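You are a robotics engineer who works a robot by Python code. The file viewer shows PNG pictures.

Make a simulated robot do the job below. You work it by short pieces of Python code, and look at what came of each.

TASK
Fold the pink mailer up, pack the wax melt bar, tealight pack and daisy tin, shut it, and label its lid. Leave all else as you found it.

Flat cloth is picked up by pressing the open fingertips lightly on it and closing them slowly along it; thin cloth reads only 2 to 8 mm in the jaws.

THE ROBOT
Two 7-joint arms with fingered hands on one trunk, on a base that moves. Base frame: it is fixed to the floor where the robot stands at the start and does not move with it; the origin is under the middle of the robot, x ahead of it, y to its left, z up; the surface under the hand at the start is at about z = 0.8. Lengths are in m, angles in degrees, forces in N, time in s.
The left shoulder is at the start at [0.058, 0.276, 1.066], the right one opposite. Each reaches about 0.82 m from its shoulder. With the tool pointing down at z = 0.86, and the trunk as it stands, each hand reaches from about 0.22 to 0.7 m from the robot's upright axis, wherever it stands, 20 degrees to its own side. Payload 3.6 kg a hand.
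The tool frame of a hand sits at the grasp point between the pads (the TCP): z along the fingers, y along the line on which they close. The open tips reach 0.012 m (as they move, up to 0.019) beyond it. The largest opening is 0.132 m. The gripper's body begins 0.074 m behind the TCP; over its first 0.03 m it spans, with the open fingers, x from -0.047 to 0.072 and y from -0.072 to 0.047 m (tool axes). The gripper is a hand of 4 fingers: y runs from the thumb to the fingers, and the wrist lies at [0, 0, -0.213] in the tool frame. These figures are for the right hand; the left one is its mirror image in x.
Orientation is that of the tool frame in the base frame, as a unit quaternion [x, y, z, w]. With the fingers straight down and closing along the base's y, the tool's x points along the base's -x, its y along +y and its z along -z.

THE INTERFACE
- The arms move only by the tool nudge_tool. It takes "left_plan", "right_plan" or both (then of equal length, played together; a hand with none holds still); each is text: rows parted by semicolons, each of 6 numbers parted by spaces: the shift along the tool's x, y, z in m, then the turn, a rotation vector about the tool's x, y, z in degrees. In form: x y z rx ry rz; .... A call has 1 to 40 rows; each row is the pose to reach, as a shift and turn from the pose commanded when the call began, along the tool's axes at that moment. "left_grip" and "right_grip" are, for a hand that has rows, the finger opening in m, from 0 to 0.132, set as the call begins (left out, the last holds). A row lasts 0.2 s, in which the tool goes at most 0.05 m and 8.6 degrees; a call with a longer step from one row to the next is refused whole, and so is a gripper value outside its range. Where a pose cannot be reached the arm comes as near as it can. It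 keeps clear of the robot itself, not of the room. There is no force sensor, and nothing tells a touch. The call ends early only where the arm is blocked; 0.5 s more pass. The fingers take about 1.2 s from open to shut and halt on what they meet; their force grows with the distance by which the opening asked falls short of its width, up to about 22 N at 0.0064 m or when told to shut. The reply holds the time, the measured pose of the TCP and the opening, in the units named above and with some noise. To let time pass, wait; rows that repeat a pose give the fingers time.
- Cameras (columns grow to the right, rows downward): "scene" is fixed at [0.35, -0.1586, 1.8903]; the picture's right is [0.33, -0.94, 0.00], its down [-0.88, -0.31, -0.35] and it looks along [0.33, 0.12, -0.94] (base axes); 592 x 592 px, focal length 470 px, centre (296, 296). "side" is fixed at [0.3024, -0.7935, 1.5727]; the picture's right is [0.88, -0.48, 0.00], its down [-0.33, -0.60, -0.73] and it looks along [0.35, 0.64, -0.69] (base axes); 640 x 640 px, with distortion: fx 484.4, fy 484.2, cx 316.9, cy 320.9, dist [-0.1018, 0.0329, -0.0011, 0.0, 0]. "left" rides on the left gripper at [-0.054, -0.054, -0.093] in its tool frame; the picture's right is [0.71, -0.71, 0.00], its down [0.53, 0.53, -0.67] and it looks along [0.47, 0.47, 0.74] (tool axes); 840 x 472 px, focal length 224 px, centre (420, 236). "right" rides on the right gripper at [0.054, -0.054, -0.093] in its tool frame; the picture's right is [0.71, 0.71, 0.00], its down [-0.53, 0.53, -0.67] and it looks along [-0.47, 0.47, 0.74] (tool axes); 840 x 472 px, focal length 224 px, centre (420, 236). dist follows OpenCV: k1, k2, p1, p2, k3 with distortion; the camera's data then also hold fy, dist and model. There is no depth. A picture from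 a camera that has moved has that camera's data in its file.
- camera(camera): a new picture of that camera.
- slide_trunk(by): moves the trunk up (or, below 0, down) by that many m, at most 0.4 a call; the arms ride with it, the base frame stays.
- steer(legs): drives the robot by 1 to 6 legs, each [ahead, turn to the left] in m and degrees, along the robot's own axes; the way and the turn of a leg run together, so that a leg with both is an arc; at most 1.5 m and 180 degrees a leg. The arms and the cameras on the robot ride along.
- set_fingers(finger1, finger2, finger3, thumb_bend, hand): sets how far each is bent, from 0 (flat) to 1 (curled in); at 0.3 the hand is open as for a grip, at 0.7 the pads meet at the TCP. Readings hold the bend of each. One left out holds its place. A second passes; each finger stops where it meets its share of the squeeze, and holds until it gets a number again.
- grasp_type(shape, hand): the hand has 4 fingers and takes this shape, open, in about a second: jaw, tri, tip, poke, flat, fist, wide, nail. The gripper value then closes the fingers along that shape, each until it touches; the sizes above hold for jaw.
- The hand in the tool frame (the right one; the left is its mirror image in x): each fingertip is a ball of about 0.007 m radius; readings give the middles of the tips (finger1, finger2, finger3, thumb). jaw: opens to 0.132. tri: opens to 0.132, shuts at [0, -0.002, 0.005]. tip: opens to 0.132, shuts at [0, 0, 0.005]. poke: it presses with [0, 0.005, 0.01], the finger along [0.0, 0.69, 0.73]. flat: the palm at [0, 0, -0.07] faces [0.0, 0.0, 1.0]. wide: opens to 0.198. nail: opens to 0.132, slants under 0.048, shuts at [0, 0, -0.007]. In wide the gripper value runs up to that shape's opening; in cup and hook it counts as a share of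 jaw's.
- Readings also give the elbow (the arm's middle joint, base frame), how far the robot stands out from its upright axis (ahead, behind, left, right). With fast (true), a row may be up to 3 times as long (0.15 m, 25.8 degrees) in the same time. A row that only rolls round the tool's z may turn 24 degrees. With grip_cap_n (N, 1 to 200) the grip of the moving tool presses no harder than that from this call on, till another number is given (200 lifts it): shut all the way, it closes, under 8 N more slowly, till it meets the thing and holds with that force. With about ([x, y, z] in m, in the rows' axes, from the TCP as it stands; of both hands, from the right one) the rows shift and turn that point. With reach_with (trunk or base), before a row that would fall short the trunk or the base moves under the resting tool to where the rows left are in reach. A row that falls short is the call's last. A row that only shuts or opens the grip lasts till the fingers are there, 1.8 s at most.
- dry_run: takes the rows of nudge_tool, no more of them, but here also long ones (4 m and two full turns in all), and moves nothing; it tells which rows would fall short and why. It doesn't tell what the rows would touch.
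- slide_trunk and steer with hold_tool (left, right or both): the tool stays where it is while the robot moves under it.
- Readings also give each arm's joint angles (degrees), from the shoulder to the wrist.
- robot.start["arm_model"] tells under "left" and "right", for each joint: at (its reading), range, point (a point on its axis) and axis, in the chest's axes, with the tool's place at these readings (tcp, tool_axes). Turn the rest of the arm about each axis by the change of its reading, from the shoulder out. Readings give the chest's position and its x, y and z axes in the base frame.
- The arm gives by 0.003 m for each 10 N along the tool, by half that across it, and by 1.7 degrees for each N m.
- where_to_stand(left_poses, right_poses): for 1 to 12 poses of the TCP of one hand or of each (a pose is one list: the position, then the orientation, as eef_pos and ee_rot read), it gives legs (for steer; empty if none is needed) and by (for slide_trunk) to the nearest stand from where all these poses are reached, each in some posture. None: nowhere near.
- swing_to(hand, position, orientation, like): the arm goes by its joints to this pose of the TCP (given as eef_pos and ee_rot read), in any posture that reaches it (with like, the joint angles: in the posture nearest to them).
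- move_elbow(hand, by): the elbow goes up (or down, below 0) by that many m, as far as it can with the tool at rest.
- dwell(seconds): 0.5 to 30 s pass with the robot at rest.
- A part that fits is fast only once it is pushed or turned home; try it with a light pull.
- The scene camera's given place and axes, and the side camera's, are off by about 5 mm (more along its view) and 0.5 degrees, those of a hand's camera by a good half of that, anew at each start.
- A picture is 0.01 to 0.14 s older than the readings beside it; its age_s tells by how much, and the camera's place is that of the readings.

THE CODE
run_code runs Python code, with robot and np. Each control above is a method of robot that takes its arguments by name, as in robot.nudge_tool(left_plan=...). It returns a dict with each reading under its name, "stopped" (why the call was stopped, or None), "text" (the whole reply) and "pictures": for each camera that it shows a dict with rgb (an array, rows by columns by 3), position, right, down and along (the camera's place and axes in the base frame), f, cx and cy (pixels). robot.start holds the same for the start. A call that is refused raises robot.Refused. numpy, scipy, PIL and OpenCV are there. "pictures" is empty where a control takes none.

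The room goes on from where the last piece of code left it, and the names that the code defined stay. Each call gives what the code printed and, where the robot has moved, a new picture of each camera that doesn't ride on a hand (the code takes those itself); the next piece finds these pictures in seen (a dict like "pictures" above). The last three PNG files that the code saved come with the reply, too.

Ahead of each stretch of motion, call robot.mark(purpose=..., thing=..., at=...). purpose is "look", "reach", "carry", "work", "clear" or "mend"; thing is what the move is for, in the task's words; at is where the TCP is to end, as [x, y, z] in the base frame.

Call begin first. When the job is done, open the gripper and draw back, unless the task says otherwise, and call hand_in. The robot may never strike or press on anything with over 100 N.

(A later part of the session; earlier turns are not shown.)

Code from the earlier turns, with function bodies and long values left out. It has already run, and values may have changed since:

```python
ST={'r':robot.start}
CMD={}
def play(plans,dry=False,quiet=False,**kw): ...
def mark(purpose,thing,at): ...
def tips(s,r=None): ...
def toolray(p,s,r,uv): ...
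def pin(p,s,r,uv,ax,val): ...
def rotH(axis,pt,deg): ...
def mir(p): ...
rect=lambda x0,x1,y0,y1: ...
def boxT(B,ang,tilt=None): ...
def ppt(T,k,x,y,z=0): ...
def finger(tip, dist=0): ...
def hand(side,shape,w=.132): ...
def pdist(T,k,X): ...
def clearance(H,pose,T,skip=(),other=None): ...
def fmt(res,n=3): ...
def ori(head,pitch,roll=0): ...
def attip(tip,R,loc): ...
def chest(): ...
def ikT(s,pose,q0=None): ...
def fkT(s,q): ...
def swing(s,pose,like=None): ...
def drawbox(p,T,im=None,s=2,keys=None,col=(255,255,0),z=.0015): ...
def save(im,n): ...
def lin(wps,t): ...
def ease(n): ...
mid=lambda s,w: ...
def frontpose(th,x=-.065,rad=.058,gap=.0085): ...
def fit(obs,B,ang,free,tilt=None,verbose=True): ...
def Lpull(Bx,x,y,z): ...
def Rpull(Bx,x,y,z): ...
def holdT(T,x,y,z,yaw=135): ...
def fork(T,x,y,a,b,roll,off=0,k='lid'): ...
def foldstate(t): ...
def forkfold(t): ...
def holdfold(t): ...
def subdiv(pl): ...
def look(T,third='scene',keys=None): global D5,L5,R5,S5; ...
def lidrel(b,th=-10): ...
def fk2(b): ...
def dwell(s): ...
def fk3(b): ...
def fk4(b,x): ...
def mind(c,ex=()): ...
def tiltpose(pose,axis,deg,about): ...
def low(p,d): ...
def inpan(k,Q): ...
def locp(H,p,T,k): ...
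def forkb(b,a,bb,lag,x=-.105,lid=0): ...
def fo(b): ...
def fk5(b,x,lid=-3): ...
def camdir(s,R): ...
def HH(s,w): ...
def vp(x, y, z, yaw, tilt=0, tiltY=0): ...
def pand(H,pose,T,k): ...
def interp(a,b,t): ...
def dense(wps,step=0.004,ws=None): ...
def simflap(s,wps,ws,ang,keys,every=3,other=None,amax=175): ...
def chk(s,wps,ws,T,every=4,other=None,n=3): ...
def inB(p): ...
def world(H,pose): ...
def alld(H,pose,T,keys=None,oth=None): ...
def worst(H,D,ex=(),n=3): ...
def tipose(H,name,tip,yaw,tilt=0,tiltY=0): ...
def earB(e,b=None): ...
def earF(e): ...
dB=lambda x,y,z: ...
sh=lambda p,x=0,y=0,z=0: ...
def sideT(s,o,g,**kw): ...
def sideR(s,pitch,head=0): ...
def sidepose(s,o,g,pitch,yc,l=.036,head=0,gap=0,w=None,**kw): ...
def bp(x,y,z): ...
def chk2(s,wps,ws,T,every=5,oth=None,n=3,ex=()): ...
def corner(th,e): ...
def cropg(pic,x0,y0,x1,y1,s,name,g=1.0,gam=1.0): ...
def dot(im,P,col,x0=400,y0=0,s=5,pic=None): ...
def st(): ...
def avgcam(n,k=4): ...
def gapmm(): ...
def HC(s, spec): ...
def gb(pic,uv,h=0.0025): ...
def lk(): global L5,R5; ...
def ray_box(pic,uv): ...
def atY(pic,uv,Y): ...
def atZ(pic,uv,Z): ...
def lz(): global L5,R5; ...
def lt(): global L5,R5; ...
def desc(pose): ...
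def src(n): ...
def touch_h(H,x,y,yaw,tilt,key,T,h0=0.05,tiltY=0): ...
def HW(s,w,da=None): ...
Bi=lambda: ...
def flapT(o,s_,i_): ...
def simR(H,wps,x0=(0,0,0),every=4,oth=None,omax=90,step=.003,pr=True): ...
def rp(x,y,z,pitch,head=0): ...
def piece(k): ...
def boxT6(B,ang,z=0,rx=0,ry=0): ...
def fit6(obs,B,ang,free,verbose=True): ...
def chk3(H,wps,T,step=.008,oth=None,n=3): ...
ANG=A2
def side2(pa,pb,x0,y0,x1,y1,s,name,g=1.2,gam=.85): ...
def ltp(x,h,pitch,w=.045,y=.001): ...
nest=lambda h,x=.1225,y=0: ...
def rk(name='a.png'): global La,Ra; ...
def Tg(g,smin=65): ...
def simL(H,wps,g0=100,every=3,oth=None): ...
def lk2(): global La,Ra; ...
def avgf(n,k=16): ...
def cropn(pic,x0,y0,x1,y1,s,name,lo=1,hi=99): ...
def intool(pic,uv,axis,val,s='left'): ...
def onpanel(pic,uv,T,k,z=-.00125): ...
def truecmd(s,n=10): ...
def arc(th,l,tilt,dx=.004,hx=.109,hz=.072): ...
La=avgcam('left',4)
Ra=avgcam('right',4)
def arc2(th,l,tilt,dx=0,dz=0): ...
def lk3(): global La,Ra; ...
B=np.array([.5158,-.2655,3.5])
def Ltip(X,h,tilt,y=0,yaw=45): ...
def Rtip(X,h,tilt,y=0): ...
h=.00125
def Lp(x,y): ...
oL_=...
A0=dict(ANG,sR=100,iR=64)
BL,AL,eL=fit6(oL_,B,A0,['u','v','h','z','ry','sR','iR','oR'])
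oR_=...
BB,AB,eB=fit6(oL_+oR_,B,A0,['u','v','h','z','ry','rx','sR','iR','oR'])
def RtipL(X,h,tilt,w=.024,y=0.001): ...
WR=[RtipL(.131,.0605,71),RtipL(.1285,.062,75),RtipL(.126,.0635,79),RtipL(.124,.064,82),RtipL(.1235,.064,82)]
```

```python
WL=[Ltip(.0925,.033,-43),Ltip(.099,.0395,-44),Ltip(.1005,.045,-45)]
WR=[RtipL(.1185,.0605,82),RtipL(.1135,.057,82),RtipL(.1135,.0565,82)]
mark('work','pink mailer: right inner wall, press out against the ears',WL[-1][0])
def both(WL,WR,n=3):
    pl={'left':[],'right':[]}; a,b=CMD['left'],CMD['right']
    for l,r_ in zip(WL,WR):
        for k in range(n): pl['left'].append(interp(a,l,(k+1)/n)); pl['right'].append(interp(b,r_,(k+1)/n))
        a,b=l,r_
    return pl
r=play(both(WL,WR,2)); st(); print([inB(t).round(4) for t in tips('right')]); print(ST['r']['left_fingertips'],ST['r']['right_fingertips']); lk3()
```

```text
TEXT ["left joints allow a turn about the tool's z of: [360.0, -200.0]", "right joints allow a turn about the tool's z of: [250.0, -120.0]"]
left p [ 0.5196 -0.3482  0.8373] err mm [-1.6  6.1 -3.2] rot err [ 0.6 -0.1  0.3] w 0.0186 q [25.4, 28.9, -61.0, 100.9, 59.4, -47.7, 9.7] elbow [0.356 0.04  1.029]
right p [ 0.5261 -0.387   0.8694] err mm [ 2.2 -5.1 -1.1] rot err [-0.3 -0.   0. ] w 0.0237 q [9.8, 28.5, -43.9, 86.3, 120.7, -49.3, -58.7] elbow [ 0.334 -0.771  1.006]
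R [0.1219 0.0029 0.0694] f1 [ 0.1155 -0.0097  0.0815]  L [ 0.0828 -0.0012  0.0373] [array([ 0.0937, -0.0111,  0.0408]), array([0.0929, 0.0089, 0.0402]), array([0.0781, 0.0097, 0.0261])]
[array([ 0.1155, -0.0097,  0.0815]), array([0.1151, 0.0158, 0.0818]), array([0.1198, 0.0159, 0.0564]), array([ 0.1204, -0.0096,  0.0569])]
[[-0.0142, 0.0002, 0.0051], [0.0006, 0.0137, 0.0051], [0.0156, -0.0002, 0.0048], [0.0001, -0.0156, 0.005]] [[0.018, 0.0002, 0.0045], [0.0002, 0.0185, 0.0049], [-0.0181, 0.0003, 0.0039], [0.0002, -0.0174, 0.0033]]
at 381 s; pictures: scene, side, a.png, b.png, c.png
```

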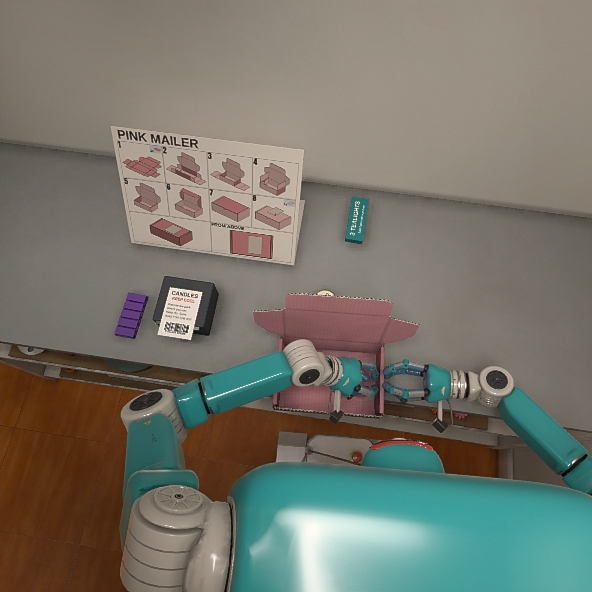

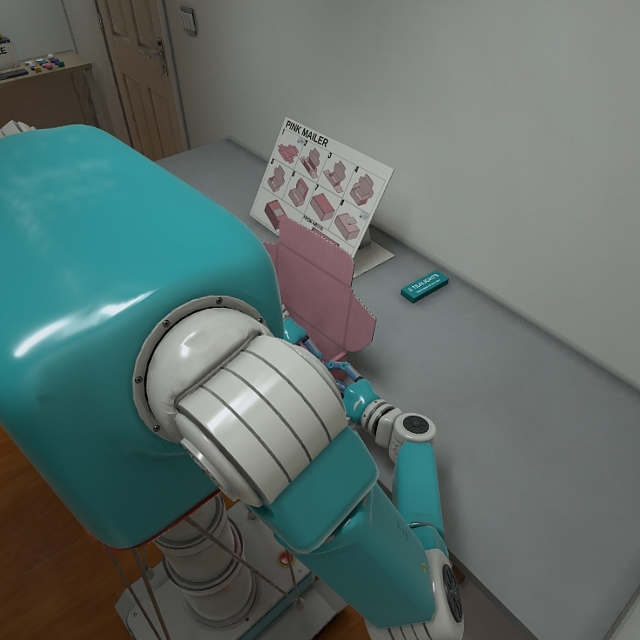

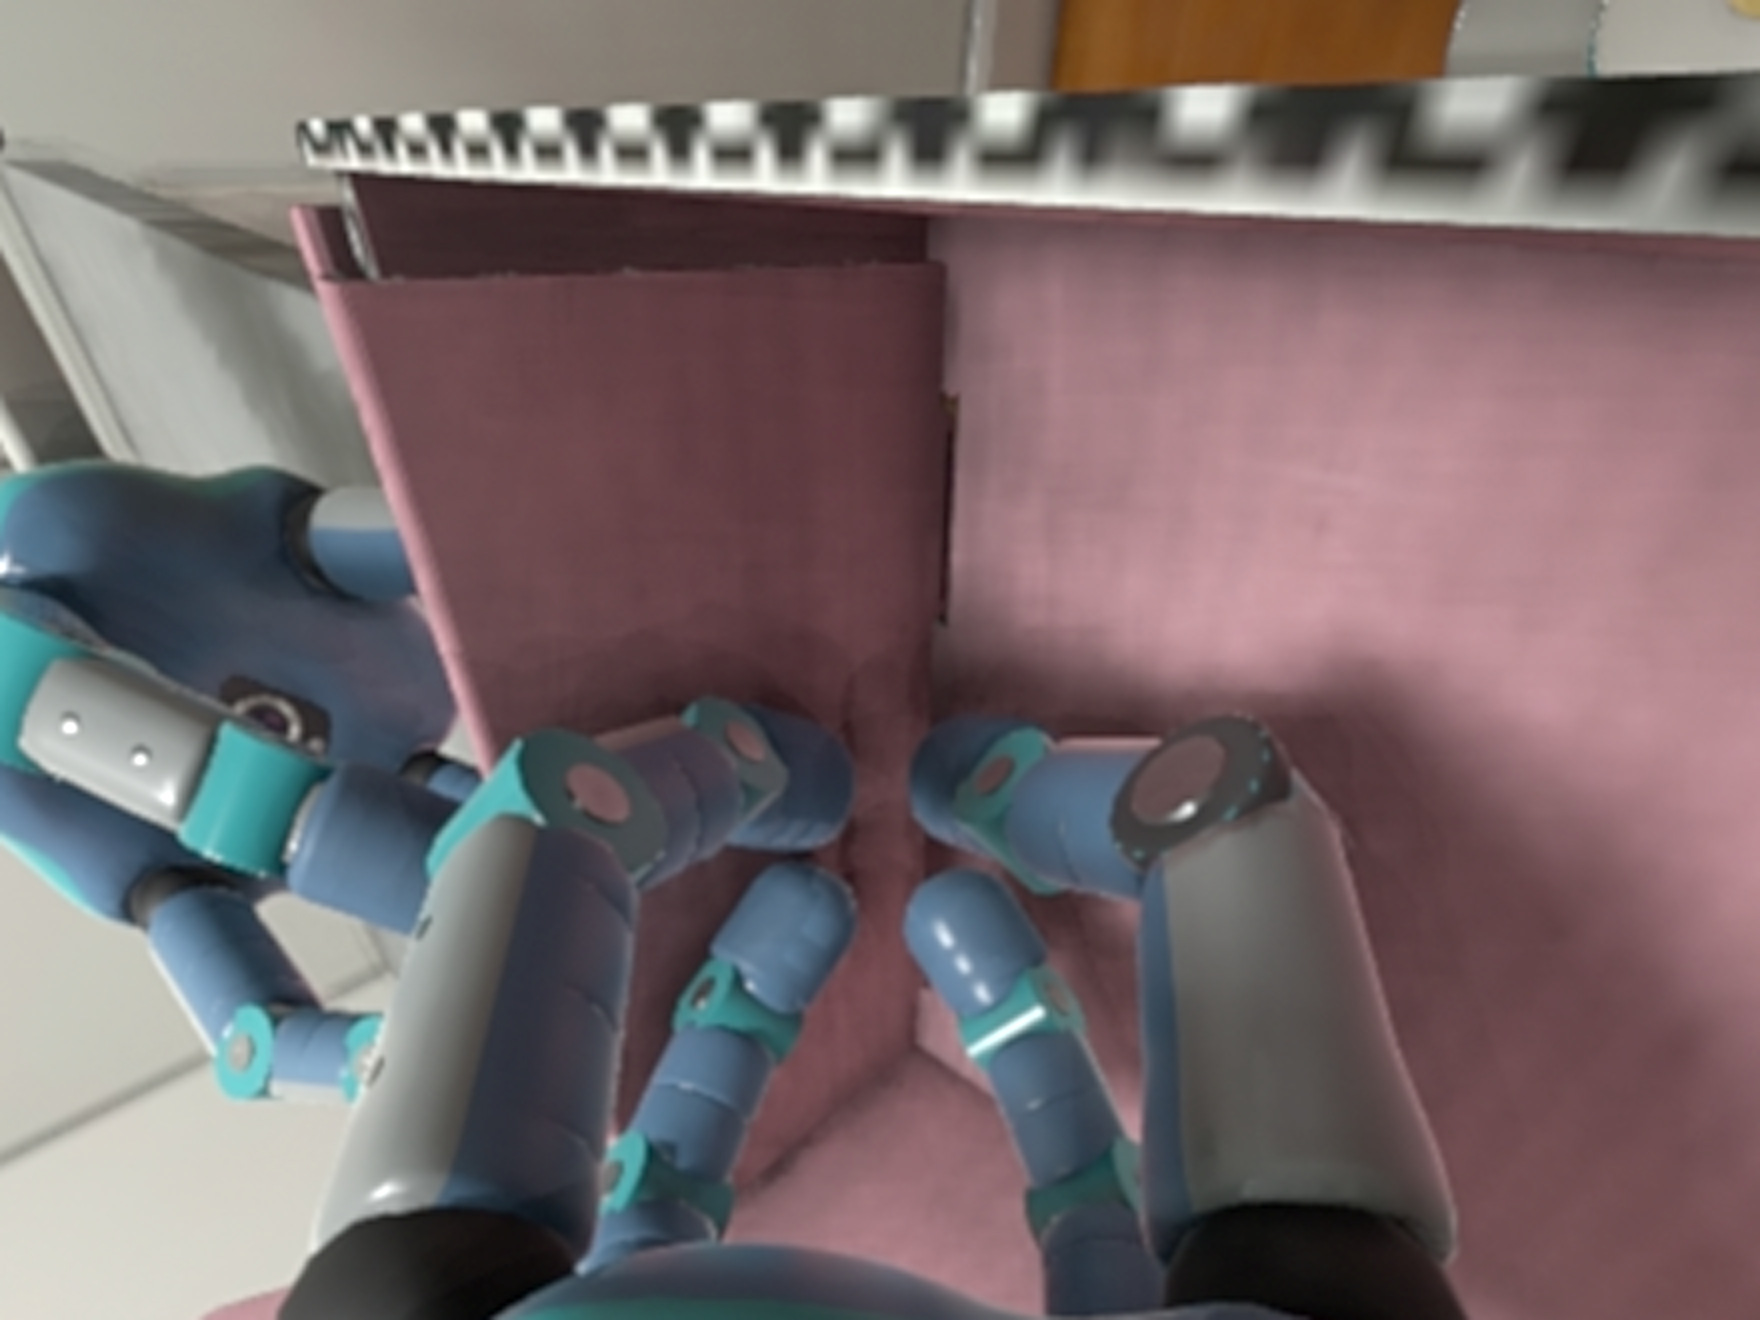

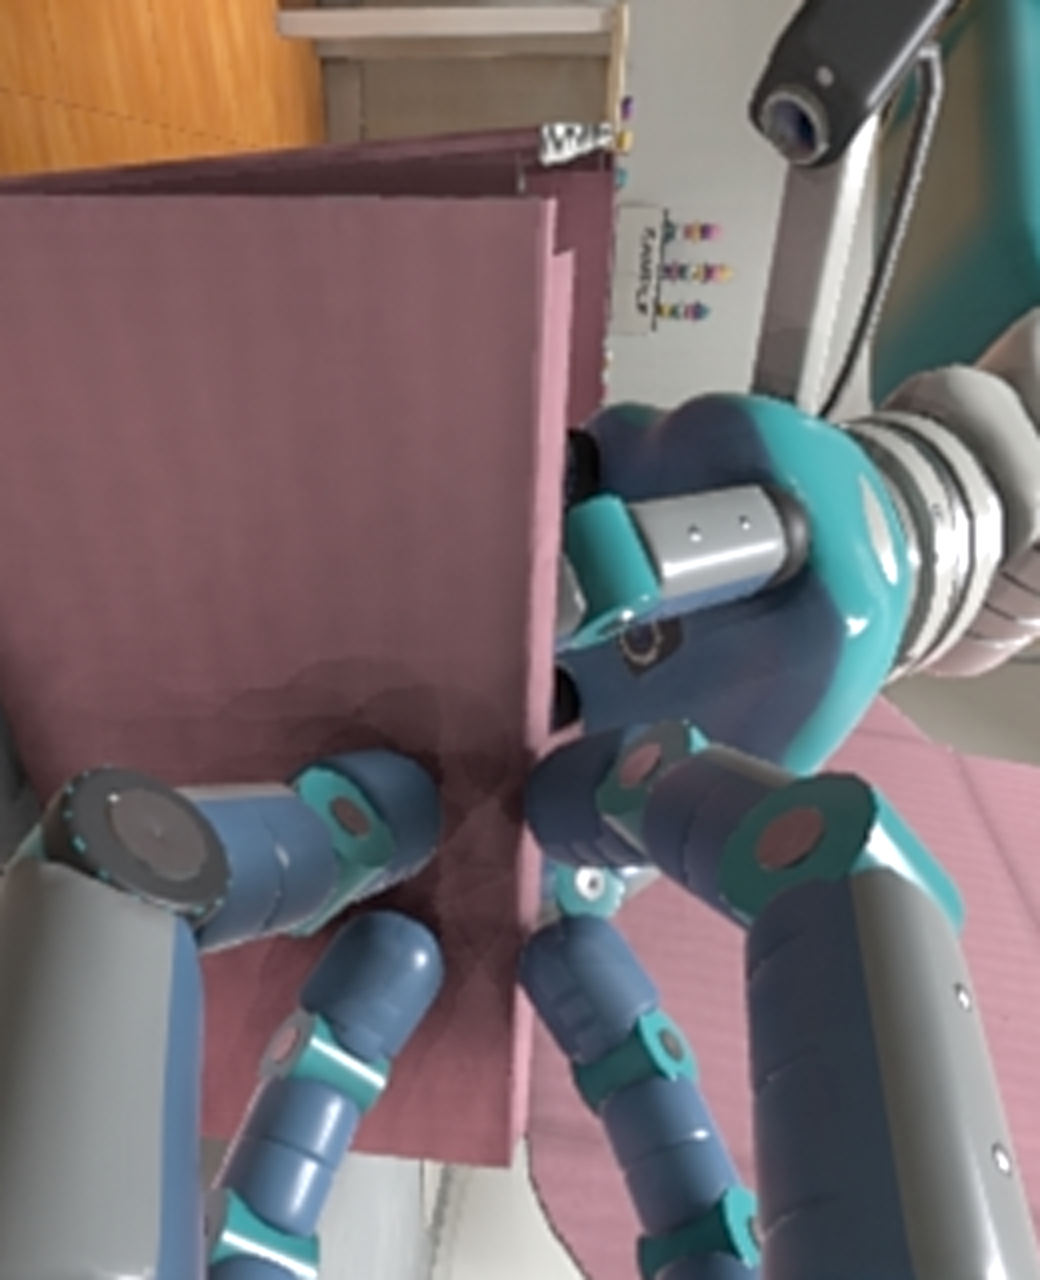

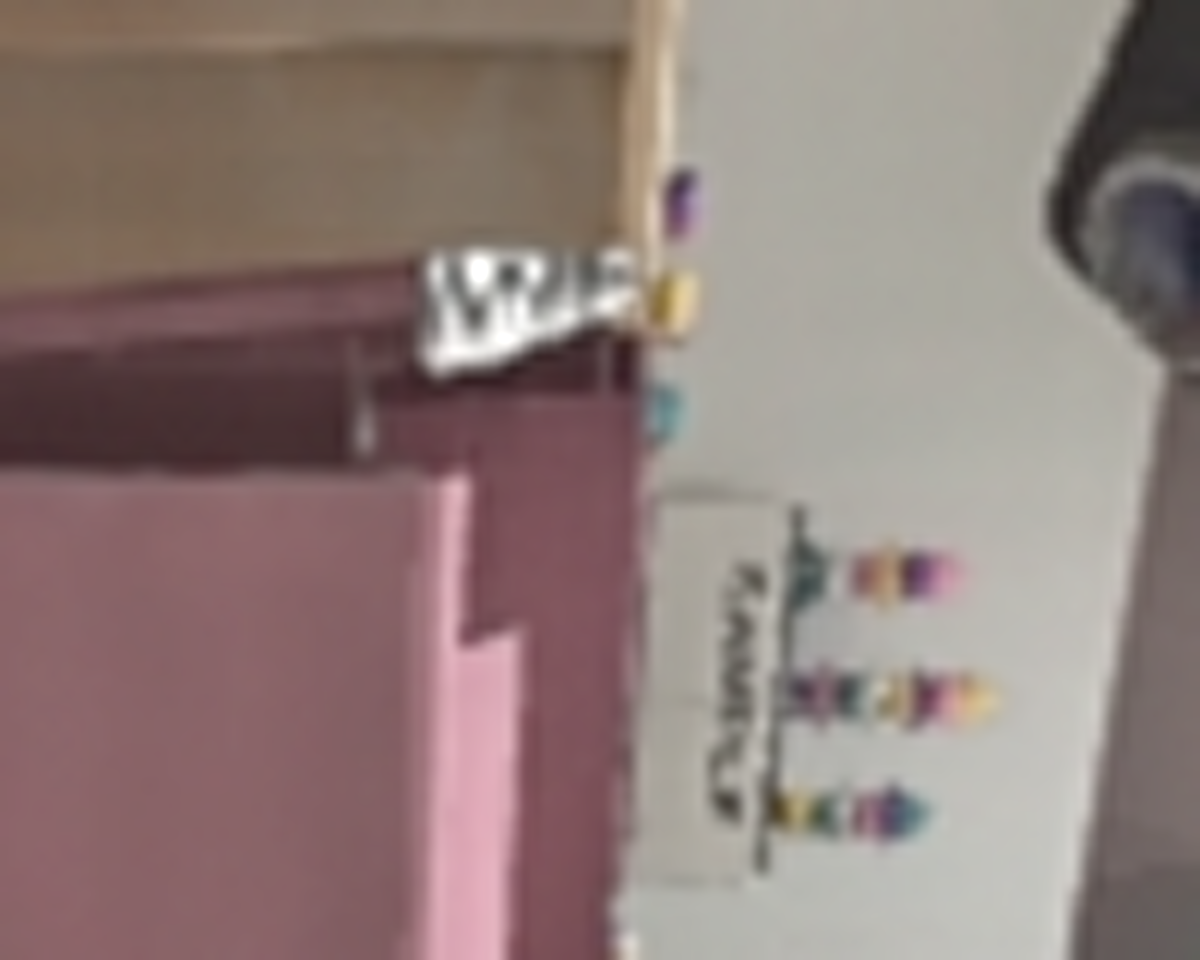

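```python
La=avgcam('left',8); cropg(La,400,45,480,175,10,'a.png',2.0,.65); cropg(La,400,215,470,285,14,'b.png',2.0,.65)
h=.00125
oL_=[(La,'oR',(.186308,-.0739286,0),Lp(305,207)),(La,'sR',(.193245,-.0698655,-h),Lp(340,283)),(La,'iR',(.262615,-.067388,-h),Lp(945,262)),
     (La,'eFR',(.1124785,-.077298,h),Lp(928,218),.5),(La,'f',(.1124785,-.144686,h),Lp(308,167)),(La,'iR',(.262615,.067388,-h),Lp(915,1050),.5)]
oR_=[(Ra,'oR',(.186308,-.0739286,-h),(400+432/12,10+475/12)),(Ra,'oR',(.186308,.0739286,-h),(300+508/4,1166/4)),(Ra,'f',(.1124785,-.144686,h),(400+430/12,10+378/12)),(Ra,'f',(-.1124785,-.144686,h),(400+640/12,10+310/12),.5)]
BB,AB,eB=fit6(oL_+oR_,B,dict(ANG,sR=80,iR=100),['u','v','h','z','ry','rx','sR','iR','oR'])
T=boxT6(BB,AB,**eB); print('in B: s hinge',inB(ppt(T,'oR',.186308,0,0)).round(4),'o hinge',inB(ppt(T,'oR',.114956,0,0)).round(4),'i hinge',inB(ppt(T,'sR',.193245,0,0)).round(4),'foot',inB(ppt(T,'iR',.262615,0,0)).round(4))
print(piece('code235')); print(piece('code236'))
```

```text
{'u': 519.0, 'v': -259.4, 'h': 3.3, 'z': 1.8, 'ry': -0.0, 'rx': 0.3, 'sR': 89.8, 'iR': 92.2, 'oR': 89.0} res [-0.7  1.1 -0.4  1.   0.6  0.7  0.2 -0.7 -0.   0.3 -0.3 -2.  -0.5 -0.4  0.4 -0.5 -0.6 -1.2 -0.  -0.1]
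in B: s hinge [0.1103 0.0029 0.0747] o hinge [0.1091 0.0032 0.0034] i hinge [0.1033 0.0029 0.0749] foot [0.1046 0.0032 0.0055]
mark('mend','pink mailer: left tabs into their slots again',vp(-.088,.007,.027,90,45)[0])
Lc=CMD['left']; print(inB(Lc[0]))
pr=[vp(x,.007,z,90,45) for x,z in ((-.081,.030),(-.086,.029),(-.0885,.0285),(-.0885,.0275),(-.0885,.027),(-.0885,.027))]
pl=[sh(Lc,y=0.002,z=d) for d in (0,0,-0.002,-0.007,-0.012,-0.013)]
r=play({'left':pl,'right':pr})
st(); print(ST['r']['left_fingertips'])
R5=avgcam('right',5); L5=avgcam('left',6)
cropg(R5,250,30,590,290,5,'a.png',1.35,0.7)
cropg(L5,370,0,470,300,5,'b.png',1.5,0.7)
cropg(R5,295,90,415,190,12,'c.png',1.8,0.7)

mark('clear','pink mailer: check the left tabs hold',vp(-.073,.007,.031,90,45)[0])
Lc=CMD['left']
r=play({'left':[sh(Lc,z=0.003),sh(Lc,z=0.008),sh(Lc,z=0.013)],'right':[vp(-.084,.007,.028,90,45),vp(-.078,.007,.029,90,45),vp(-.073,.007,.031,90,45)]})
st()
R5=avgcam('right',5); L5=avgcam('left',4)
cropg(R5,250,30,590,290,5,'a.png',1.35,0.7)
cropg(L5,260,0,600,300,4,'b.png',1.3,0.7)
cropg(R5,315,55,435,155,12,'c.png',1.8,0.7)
at 381 s; pictures: a.png, b.png
```

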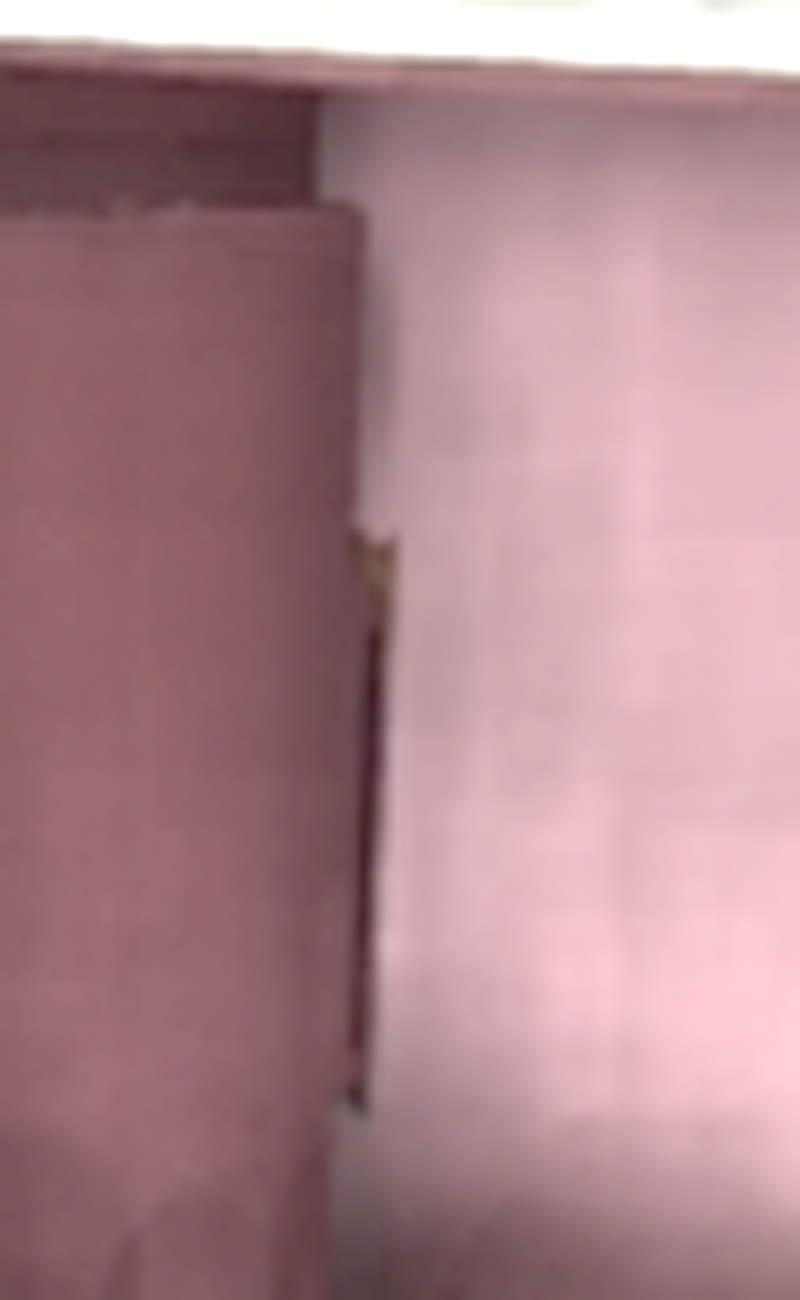

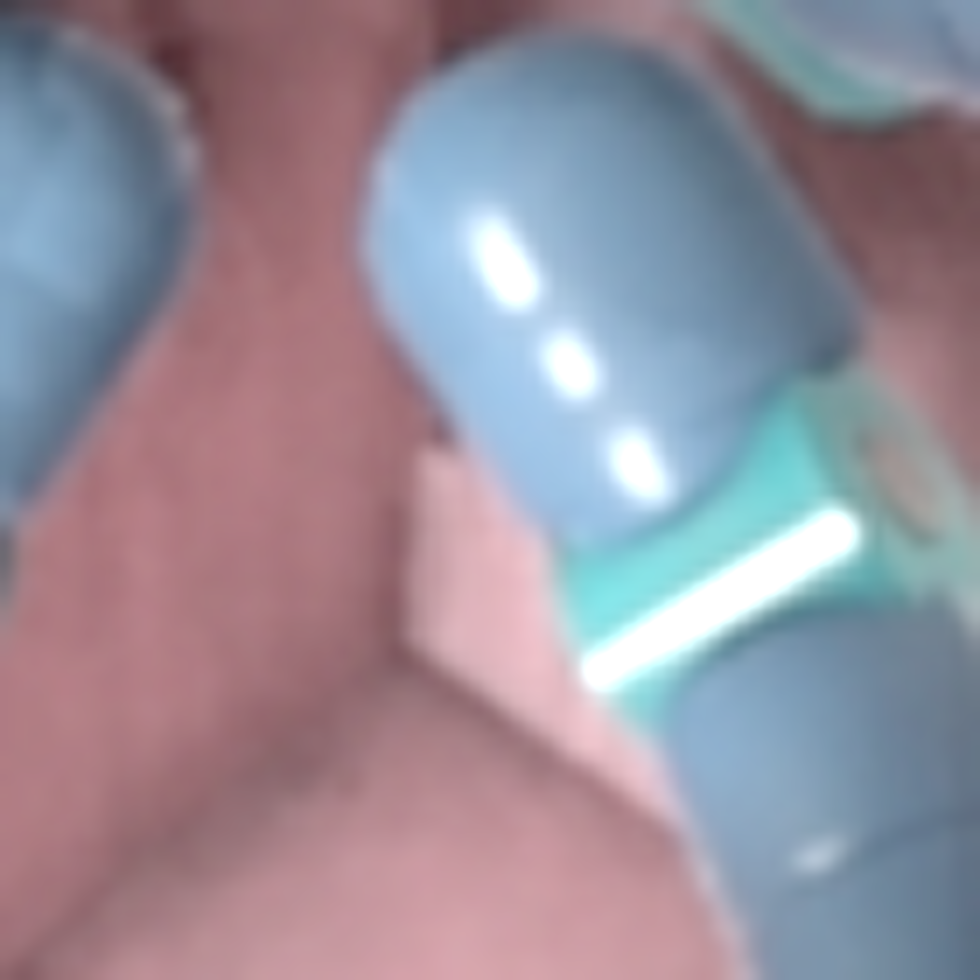

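```python
WL=[Ltip(.1005,.037,-45),Ltip(.101,.030,-45),Ltip(.101,.0285,-45)]
WR=[RtipL(.1135,.0555,82),RtipL(.1135,.054,82),RtipL(.1135,.054,82)]
mark('work','pink mailer: right tabs into their slots',WL[-1][0])
r=play(both(WL,WR,2)); st(); print([inB(t).round(4) for t in tips('right')]); print(ST['r']['left_fingertips'],ST['r']['right_fingertips']); lk3()
La=avgcam('left',8); cropg(La,385,45,465,175,10,'b.png',2.0,.65)
```

```text
TEXT ["left joints allow a turn about the tool's z of: [360.0, -200.0]", "right joints allow a turn about the tool's z of: [250.0, -120.0]"]
left p [ 0.5218 -0.3476  0.8259] err mm [0.5 7.2 1.9] rot err [-0.  -0.3  0.4] w 0.02 q [24.9, 28.5, -61.4, 98.3, 60.9, -45.5, 6.6] elbow [0.354 0.038 1.027]
right p [ 0.5268 -0.3883  0.8688] err mm [ 2.8 -6.5  0.8] rot err [-0.3 -0.1 -0.1] w 0.023 q [9.8, 28.5, -43.7, 85.7, 120.9, -49.6, -59.1] elbow [ 0.332 -0.774  1.006]
R [0.1232 0.0034 0.0688] f1 [ 0.1169 -0.0092  0.0809]  L [0.0823 0.001  0.0259] [array([ 0.0941, -0.0112,  0.0301]), array([0.0949, 0.0136, 0.03  ]), array([0.0777, 0.0119, 0.0147])]
[array([ 0.1169, -0.0092,  0.0809]), array([0.1165, 0.0164, 0.0812]), array([0.1199, 0.0161, 0.0557]), array([ 0.1202, -0.0085,  0.0558])]
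[[-0.0166, -0.0007, 0.0053], [0.0005, 0.0172, 0.0061], [0.0156, -0.0002, 0.0048], [0.0001, -0.0156, 0.005]] [[0.018, 0.0002, 0.0045], [0.0002, 0.0185, 0.0049], [-0.0178, 0.0001, 0.0052], [-0.0003, -0.0173, 0.0049]]
at 383 s; pictures: scene, side, a.png, c.png, b.png
```

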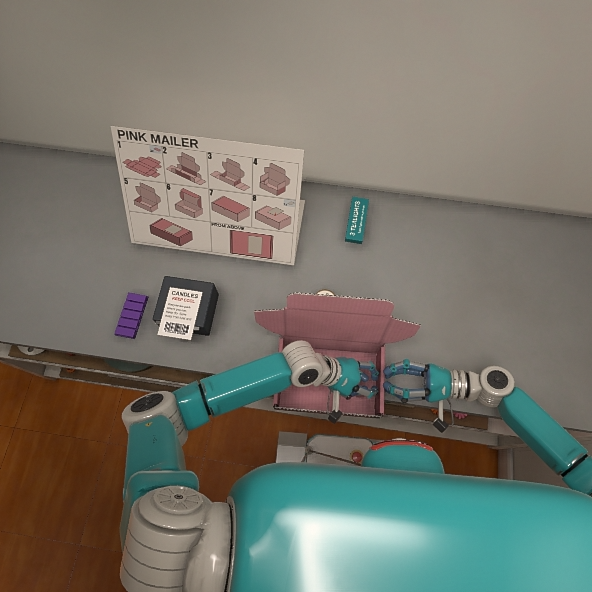

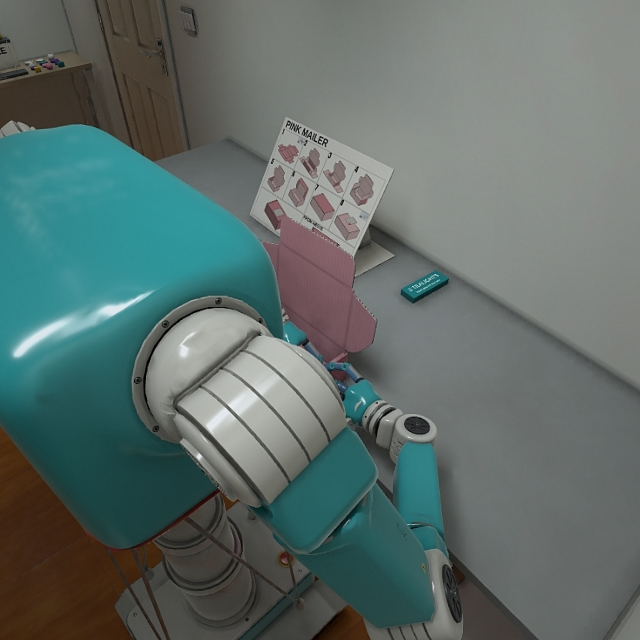

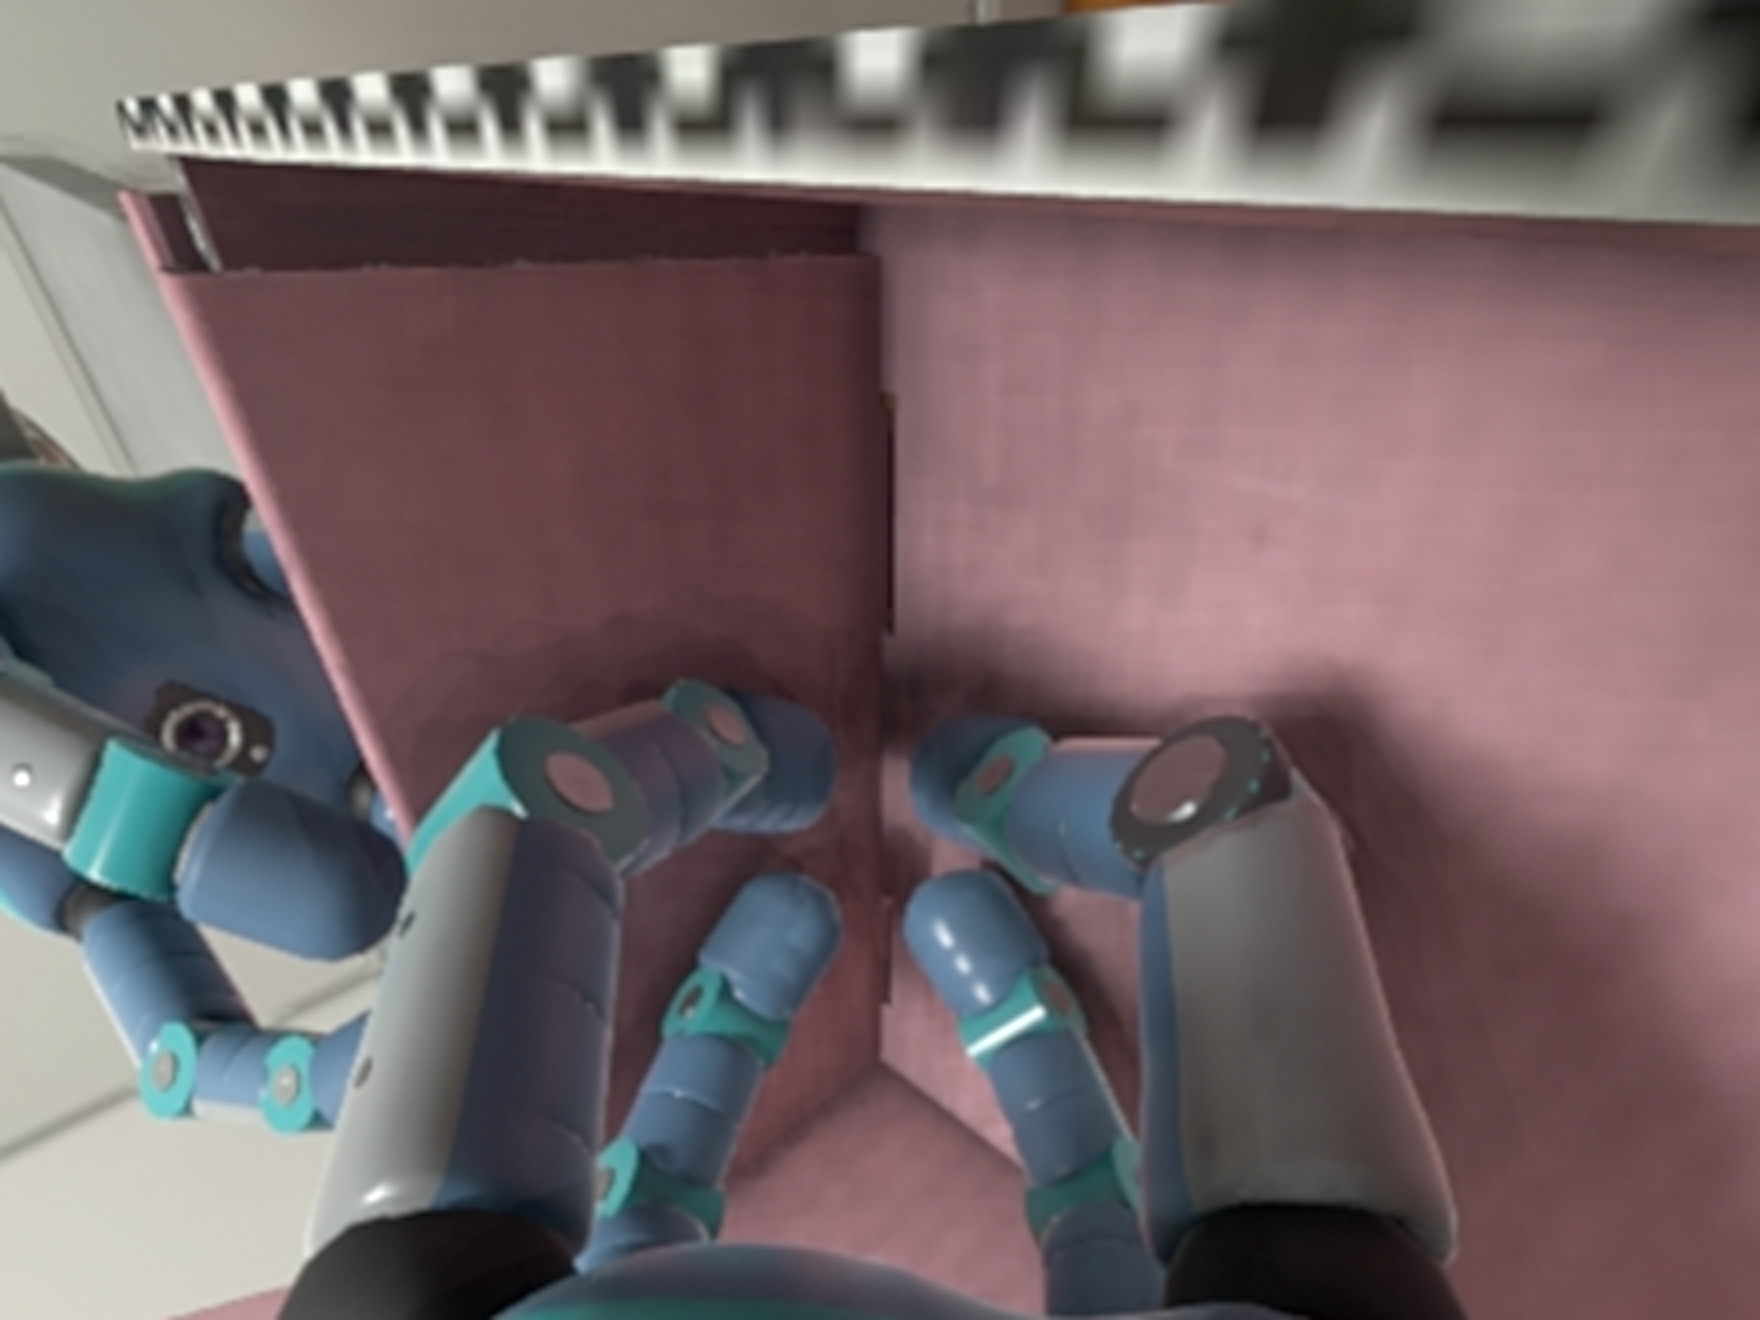

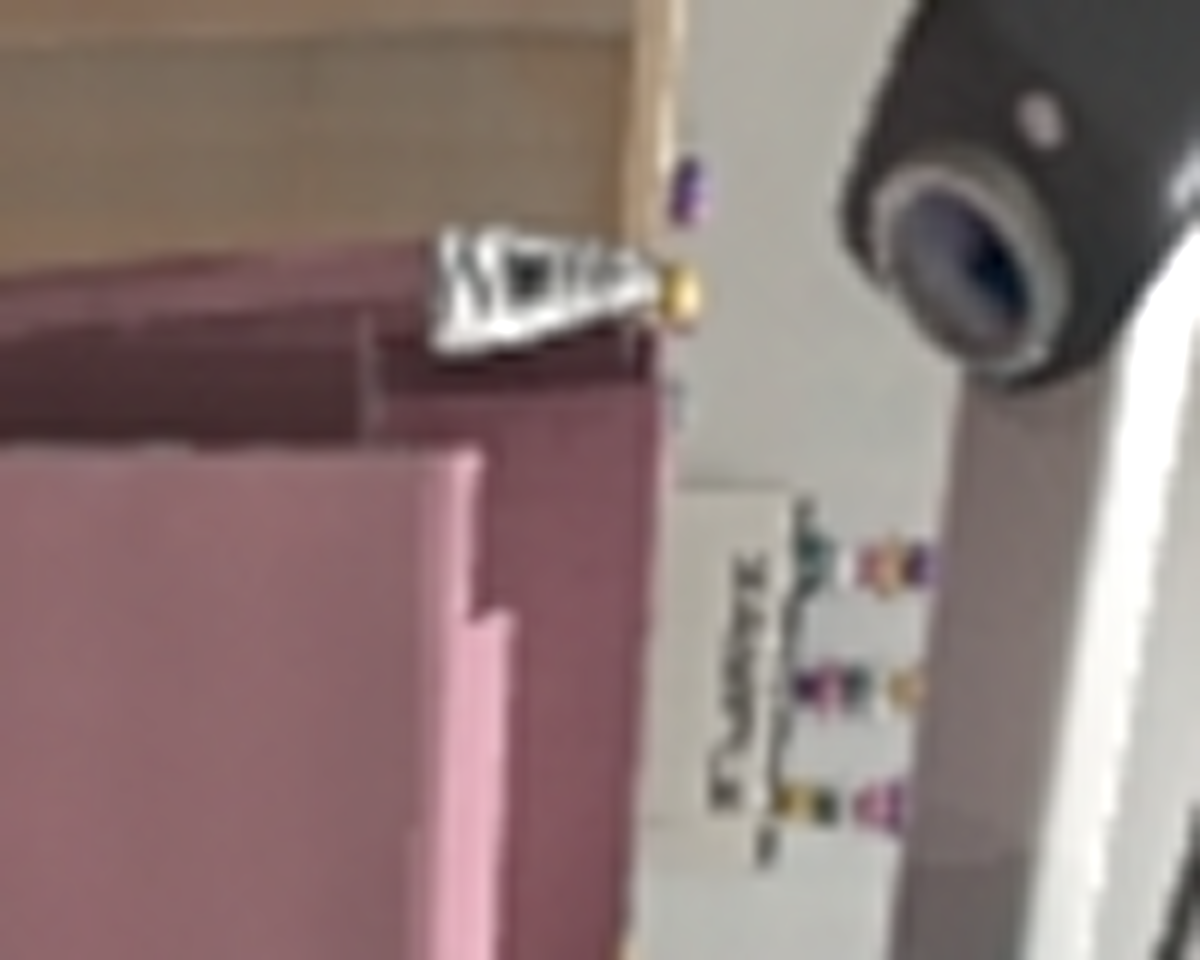

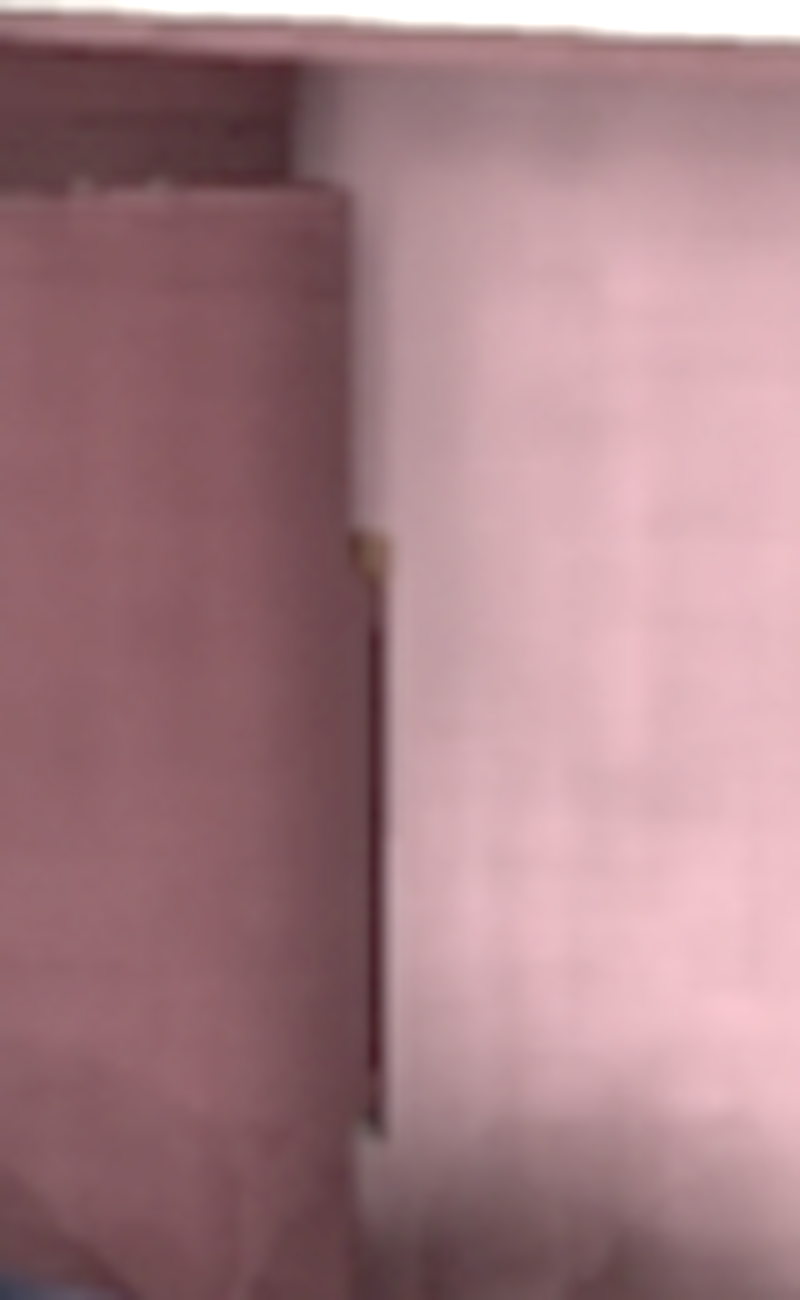

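```python
WR=[RtipL(.1135,.057,74),RtipL(.1135,.060,66),RtipL(.1135,.0595,58),RtipL(.1125,.050,58)]
WL=[CMD['left']]*3+[Ltip(.101,.027,-45)]
for p in WR: print(inB(p[0]+p[1]@np.array([.0095,.0095,.005])).round(4))
mark('work','pink mailer: press the right wall top down',WR[-1][0])
r=play(both(WL,WR,2)); st(); print([inB(t).round(4) for t in tips('right')]); print(ST['r']['left_fingertips'],ST['r']['right_fingertips']); lk3()
La=avgcam('left',8); cropg(La,385,45,465,175,10,'b.png',2.0,.65)
```

```text
[0.1061 0.001  0.0828]
[0.1026 0.001  0.0845]
[0.0993 0.001  0.0823]
[0.0983 0.001  0.0728]
TEXT ["left joints allow a turn about the tool's z of: [360.0, -200.0]", "right joints allow a turn about the tool's z of: [210.0, -160.0]"]
left p [ 0.5221 -0.3474  0.8229] err mm [0.9 7.4 0.4] rot err [ 0.2 -0.   0.2] w 0.019 q [25.2, 28.0, -61.5, 97.4, 61.3, -45.7, 6.4] elbow [0.354 0.036 1.028]
right p [ 0.5266 -0.3806  0.871 ] err mm [ 3.1 -5.8  7. ] rot err [ 0.2 -0.5 -0.3] w 0.0268 q [28.0, 41.4, -66.1, 103.5, 88.2, -29.5, -10.9] elbow [ 0.417 -0.812  1.068]
R [0.1156 0.0037 0.071 ] f1 [ 0.1061 -0.0084  0.0785]  L [0.0821 0.0013 0.0229] [array([ 0.0937, -0.01  ,  0.0274]), array([0.093 , 0.0116, 0.027 ]), array([0.0775, 0.0122, 0.0116])]
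[array([ 0.1061, -0.0084,  0.0785]), array([0.1059, 0.0156, 0.0789]), array([0.1201, 0.0152, 0.0599]), array([ 0.1193, -0.0075,  0.0593])]
[[-0.0161, 0.0, 0.005], [-0.0003, 0.0148, 0.0048], [0.0156, -0.0002, 0.0048], [0.0001, -0.0156, 0.005]] [[0.0166, -0.0005, 0.004], [-0.0001, 0.0167, 0.0042], [-0.0165, -0.0003, 0.0021], [-0.0004, -0.0163, 0.0029]]
at 385 s; pictures: scene, side, a.png, c.png, b.png
```

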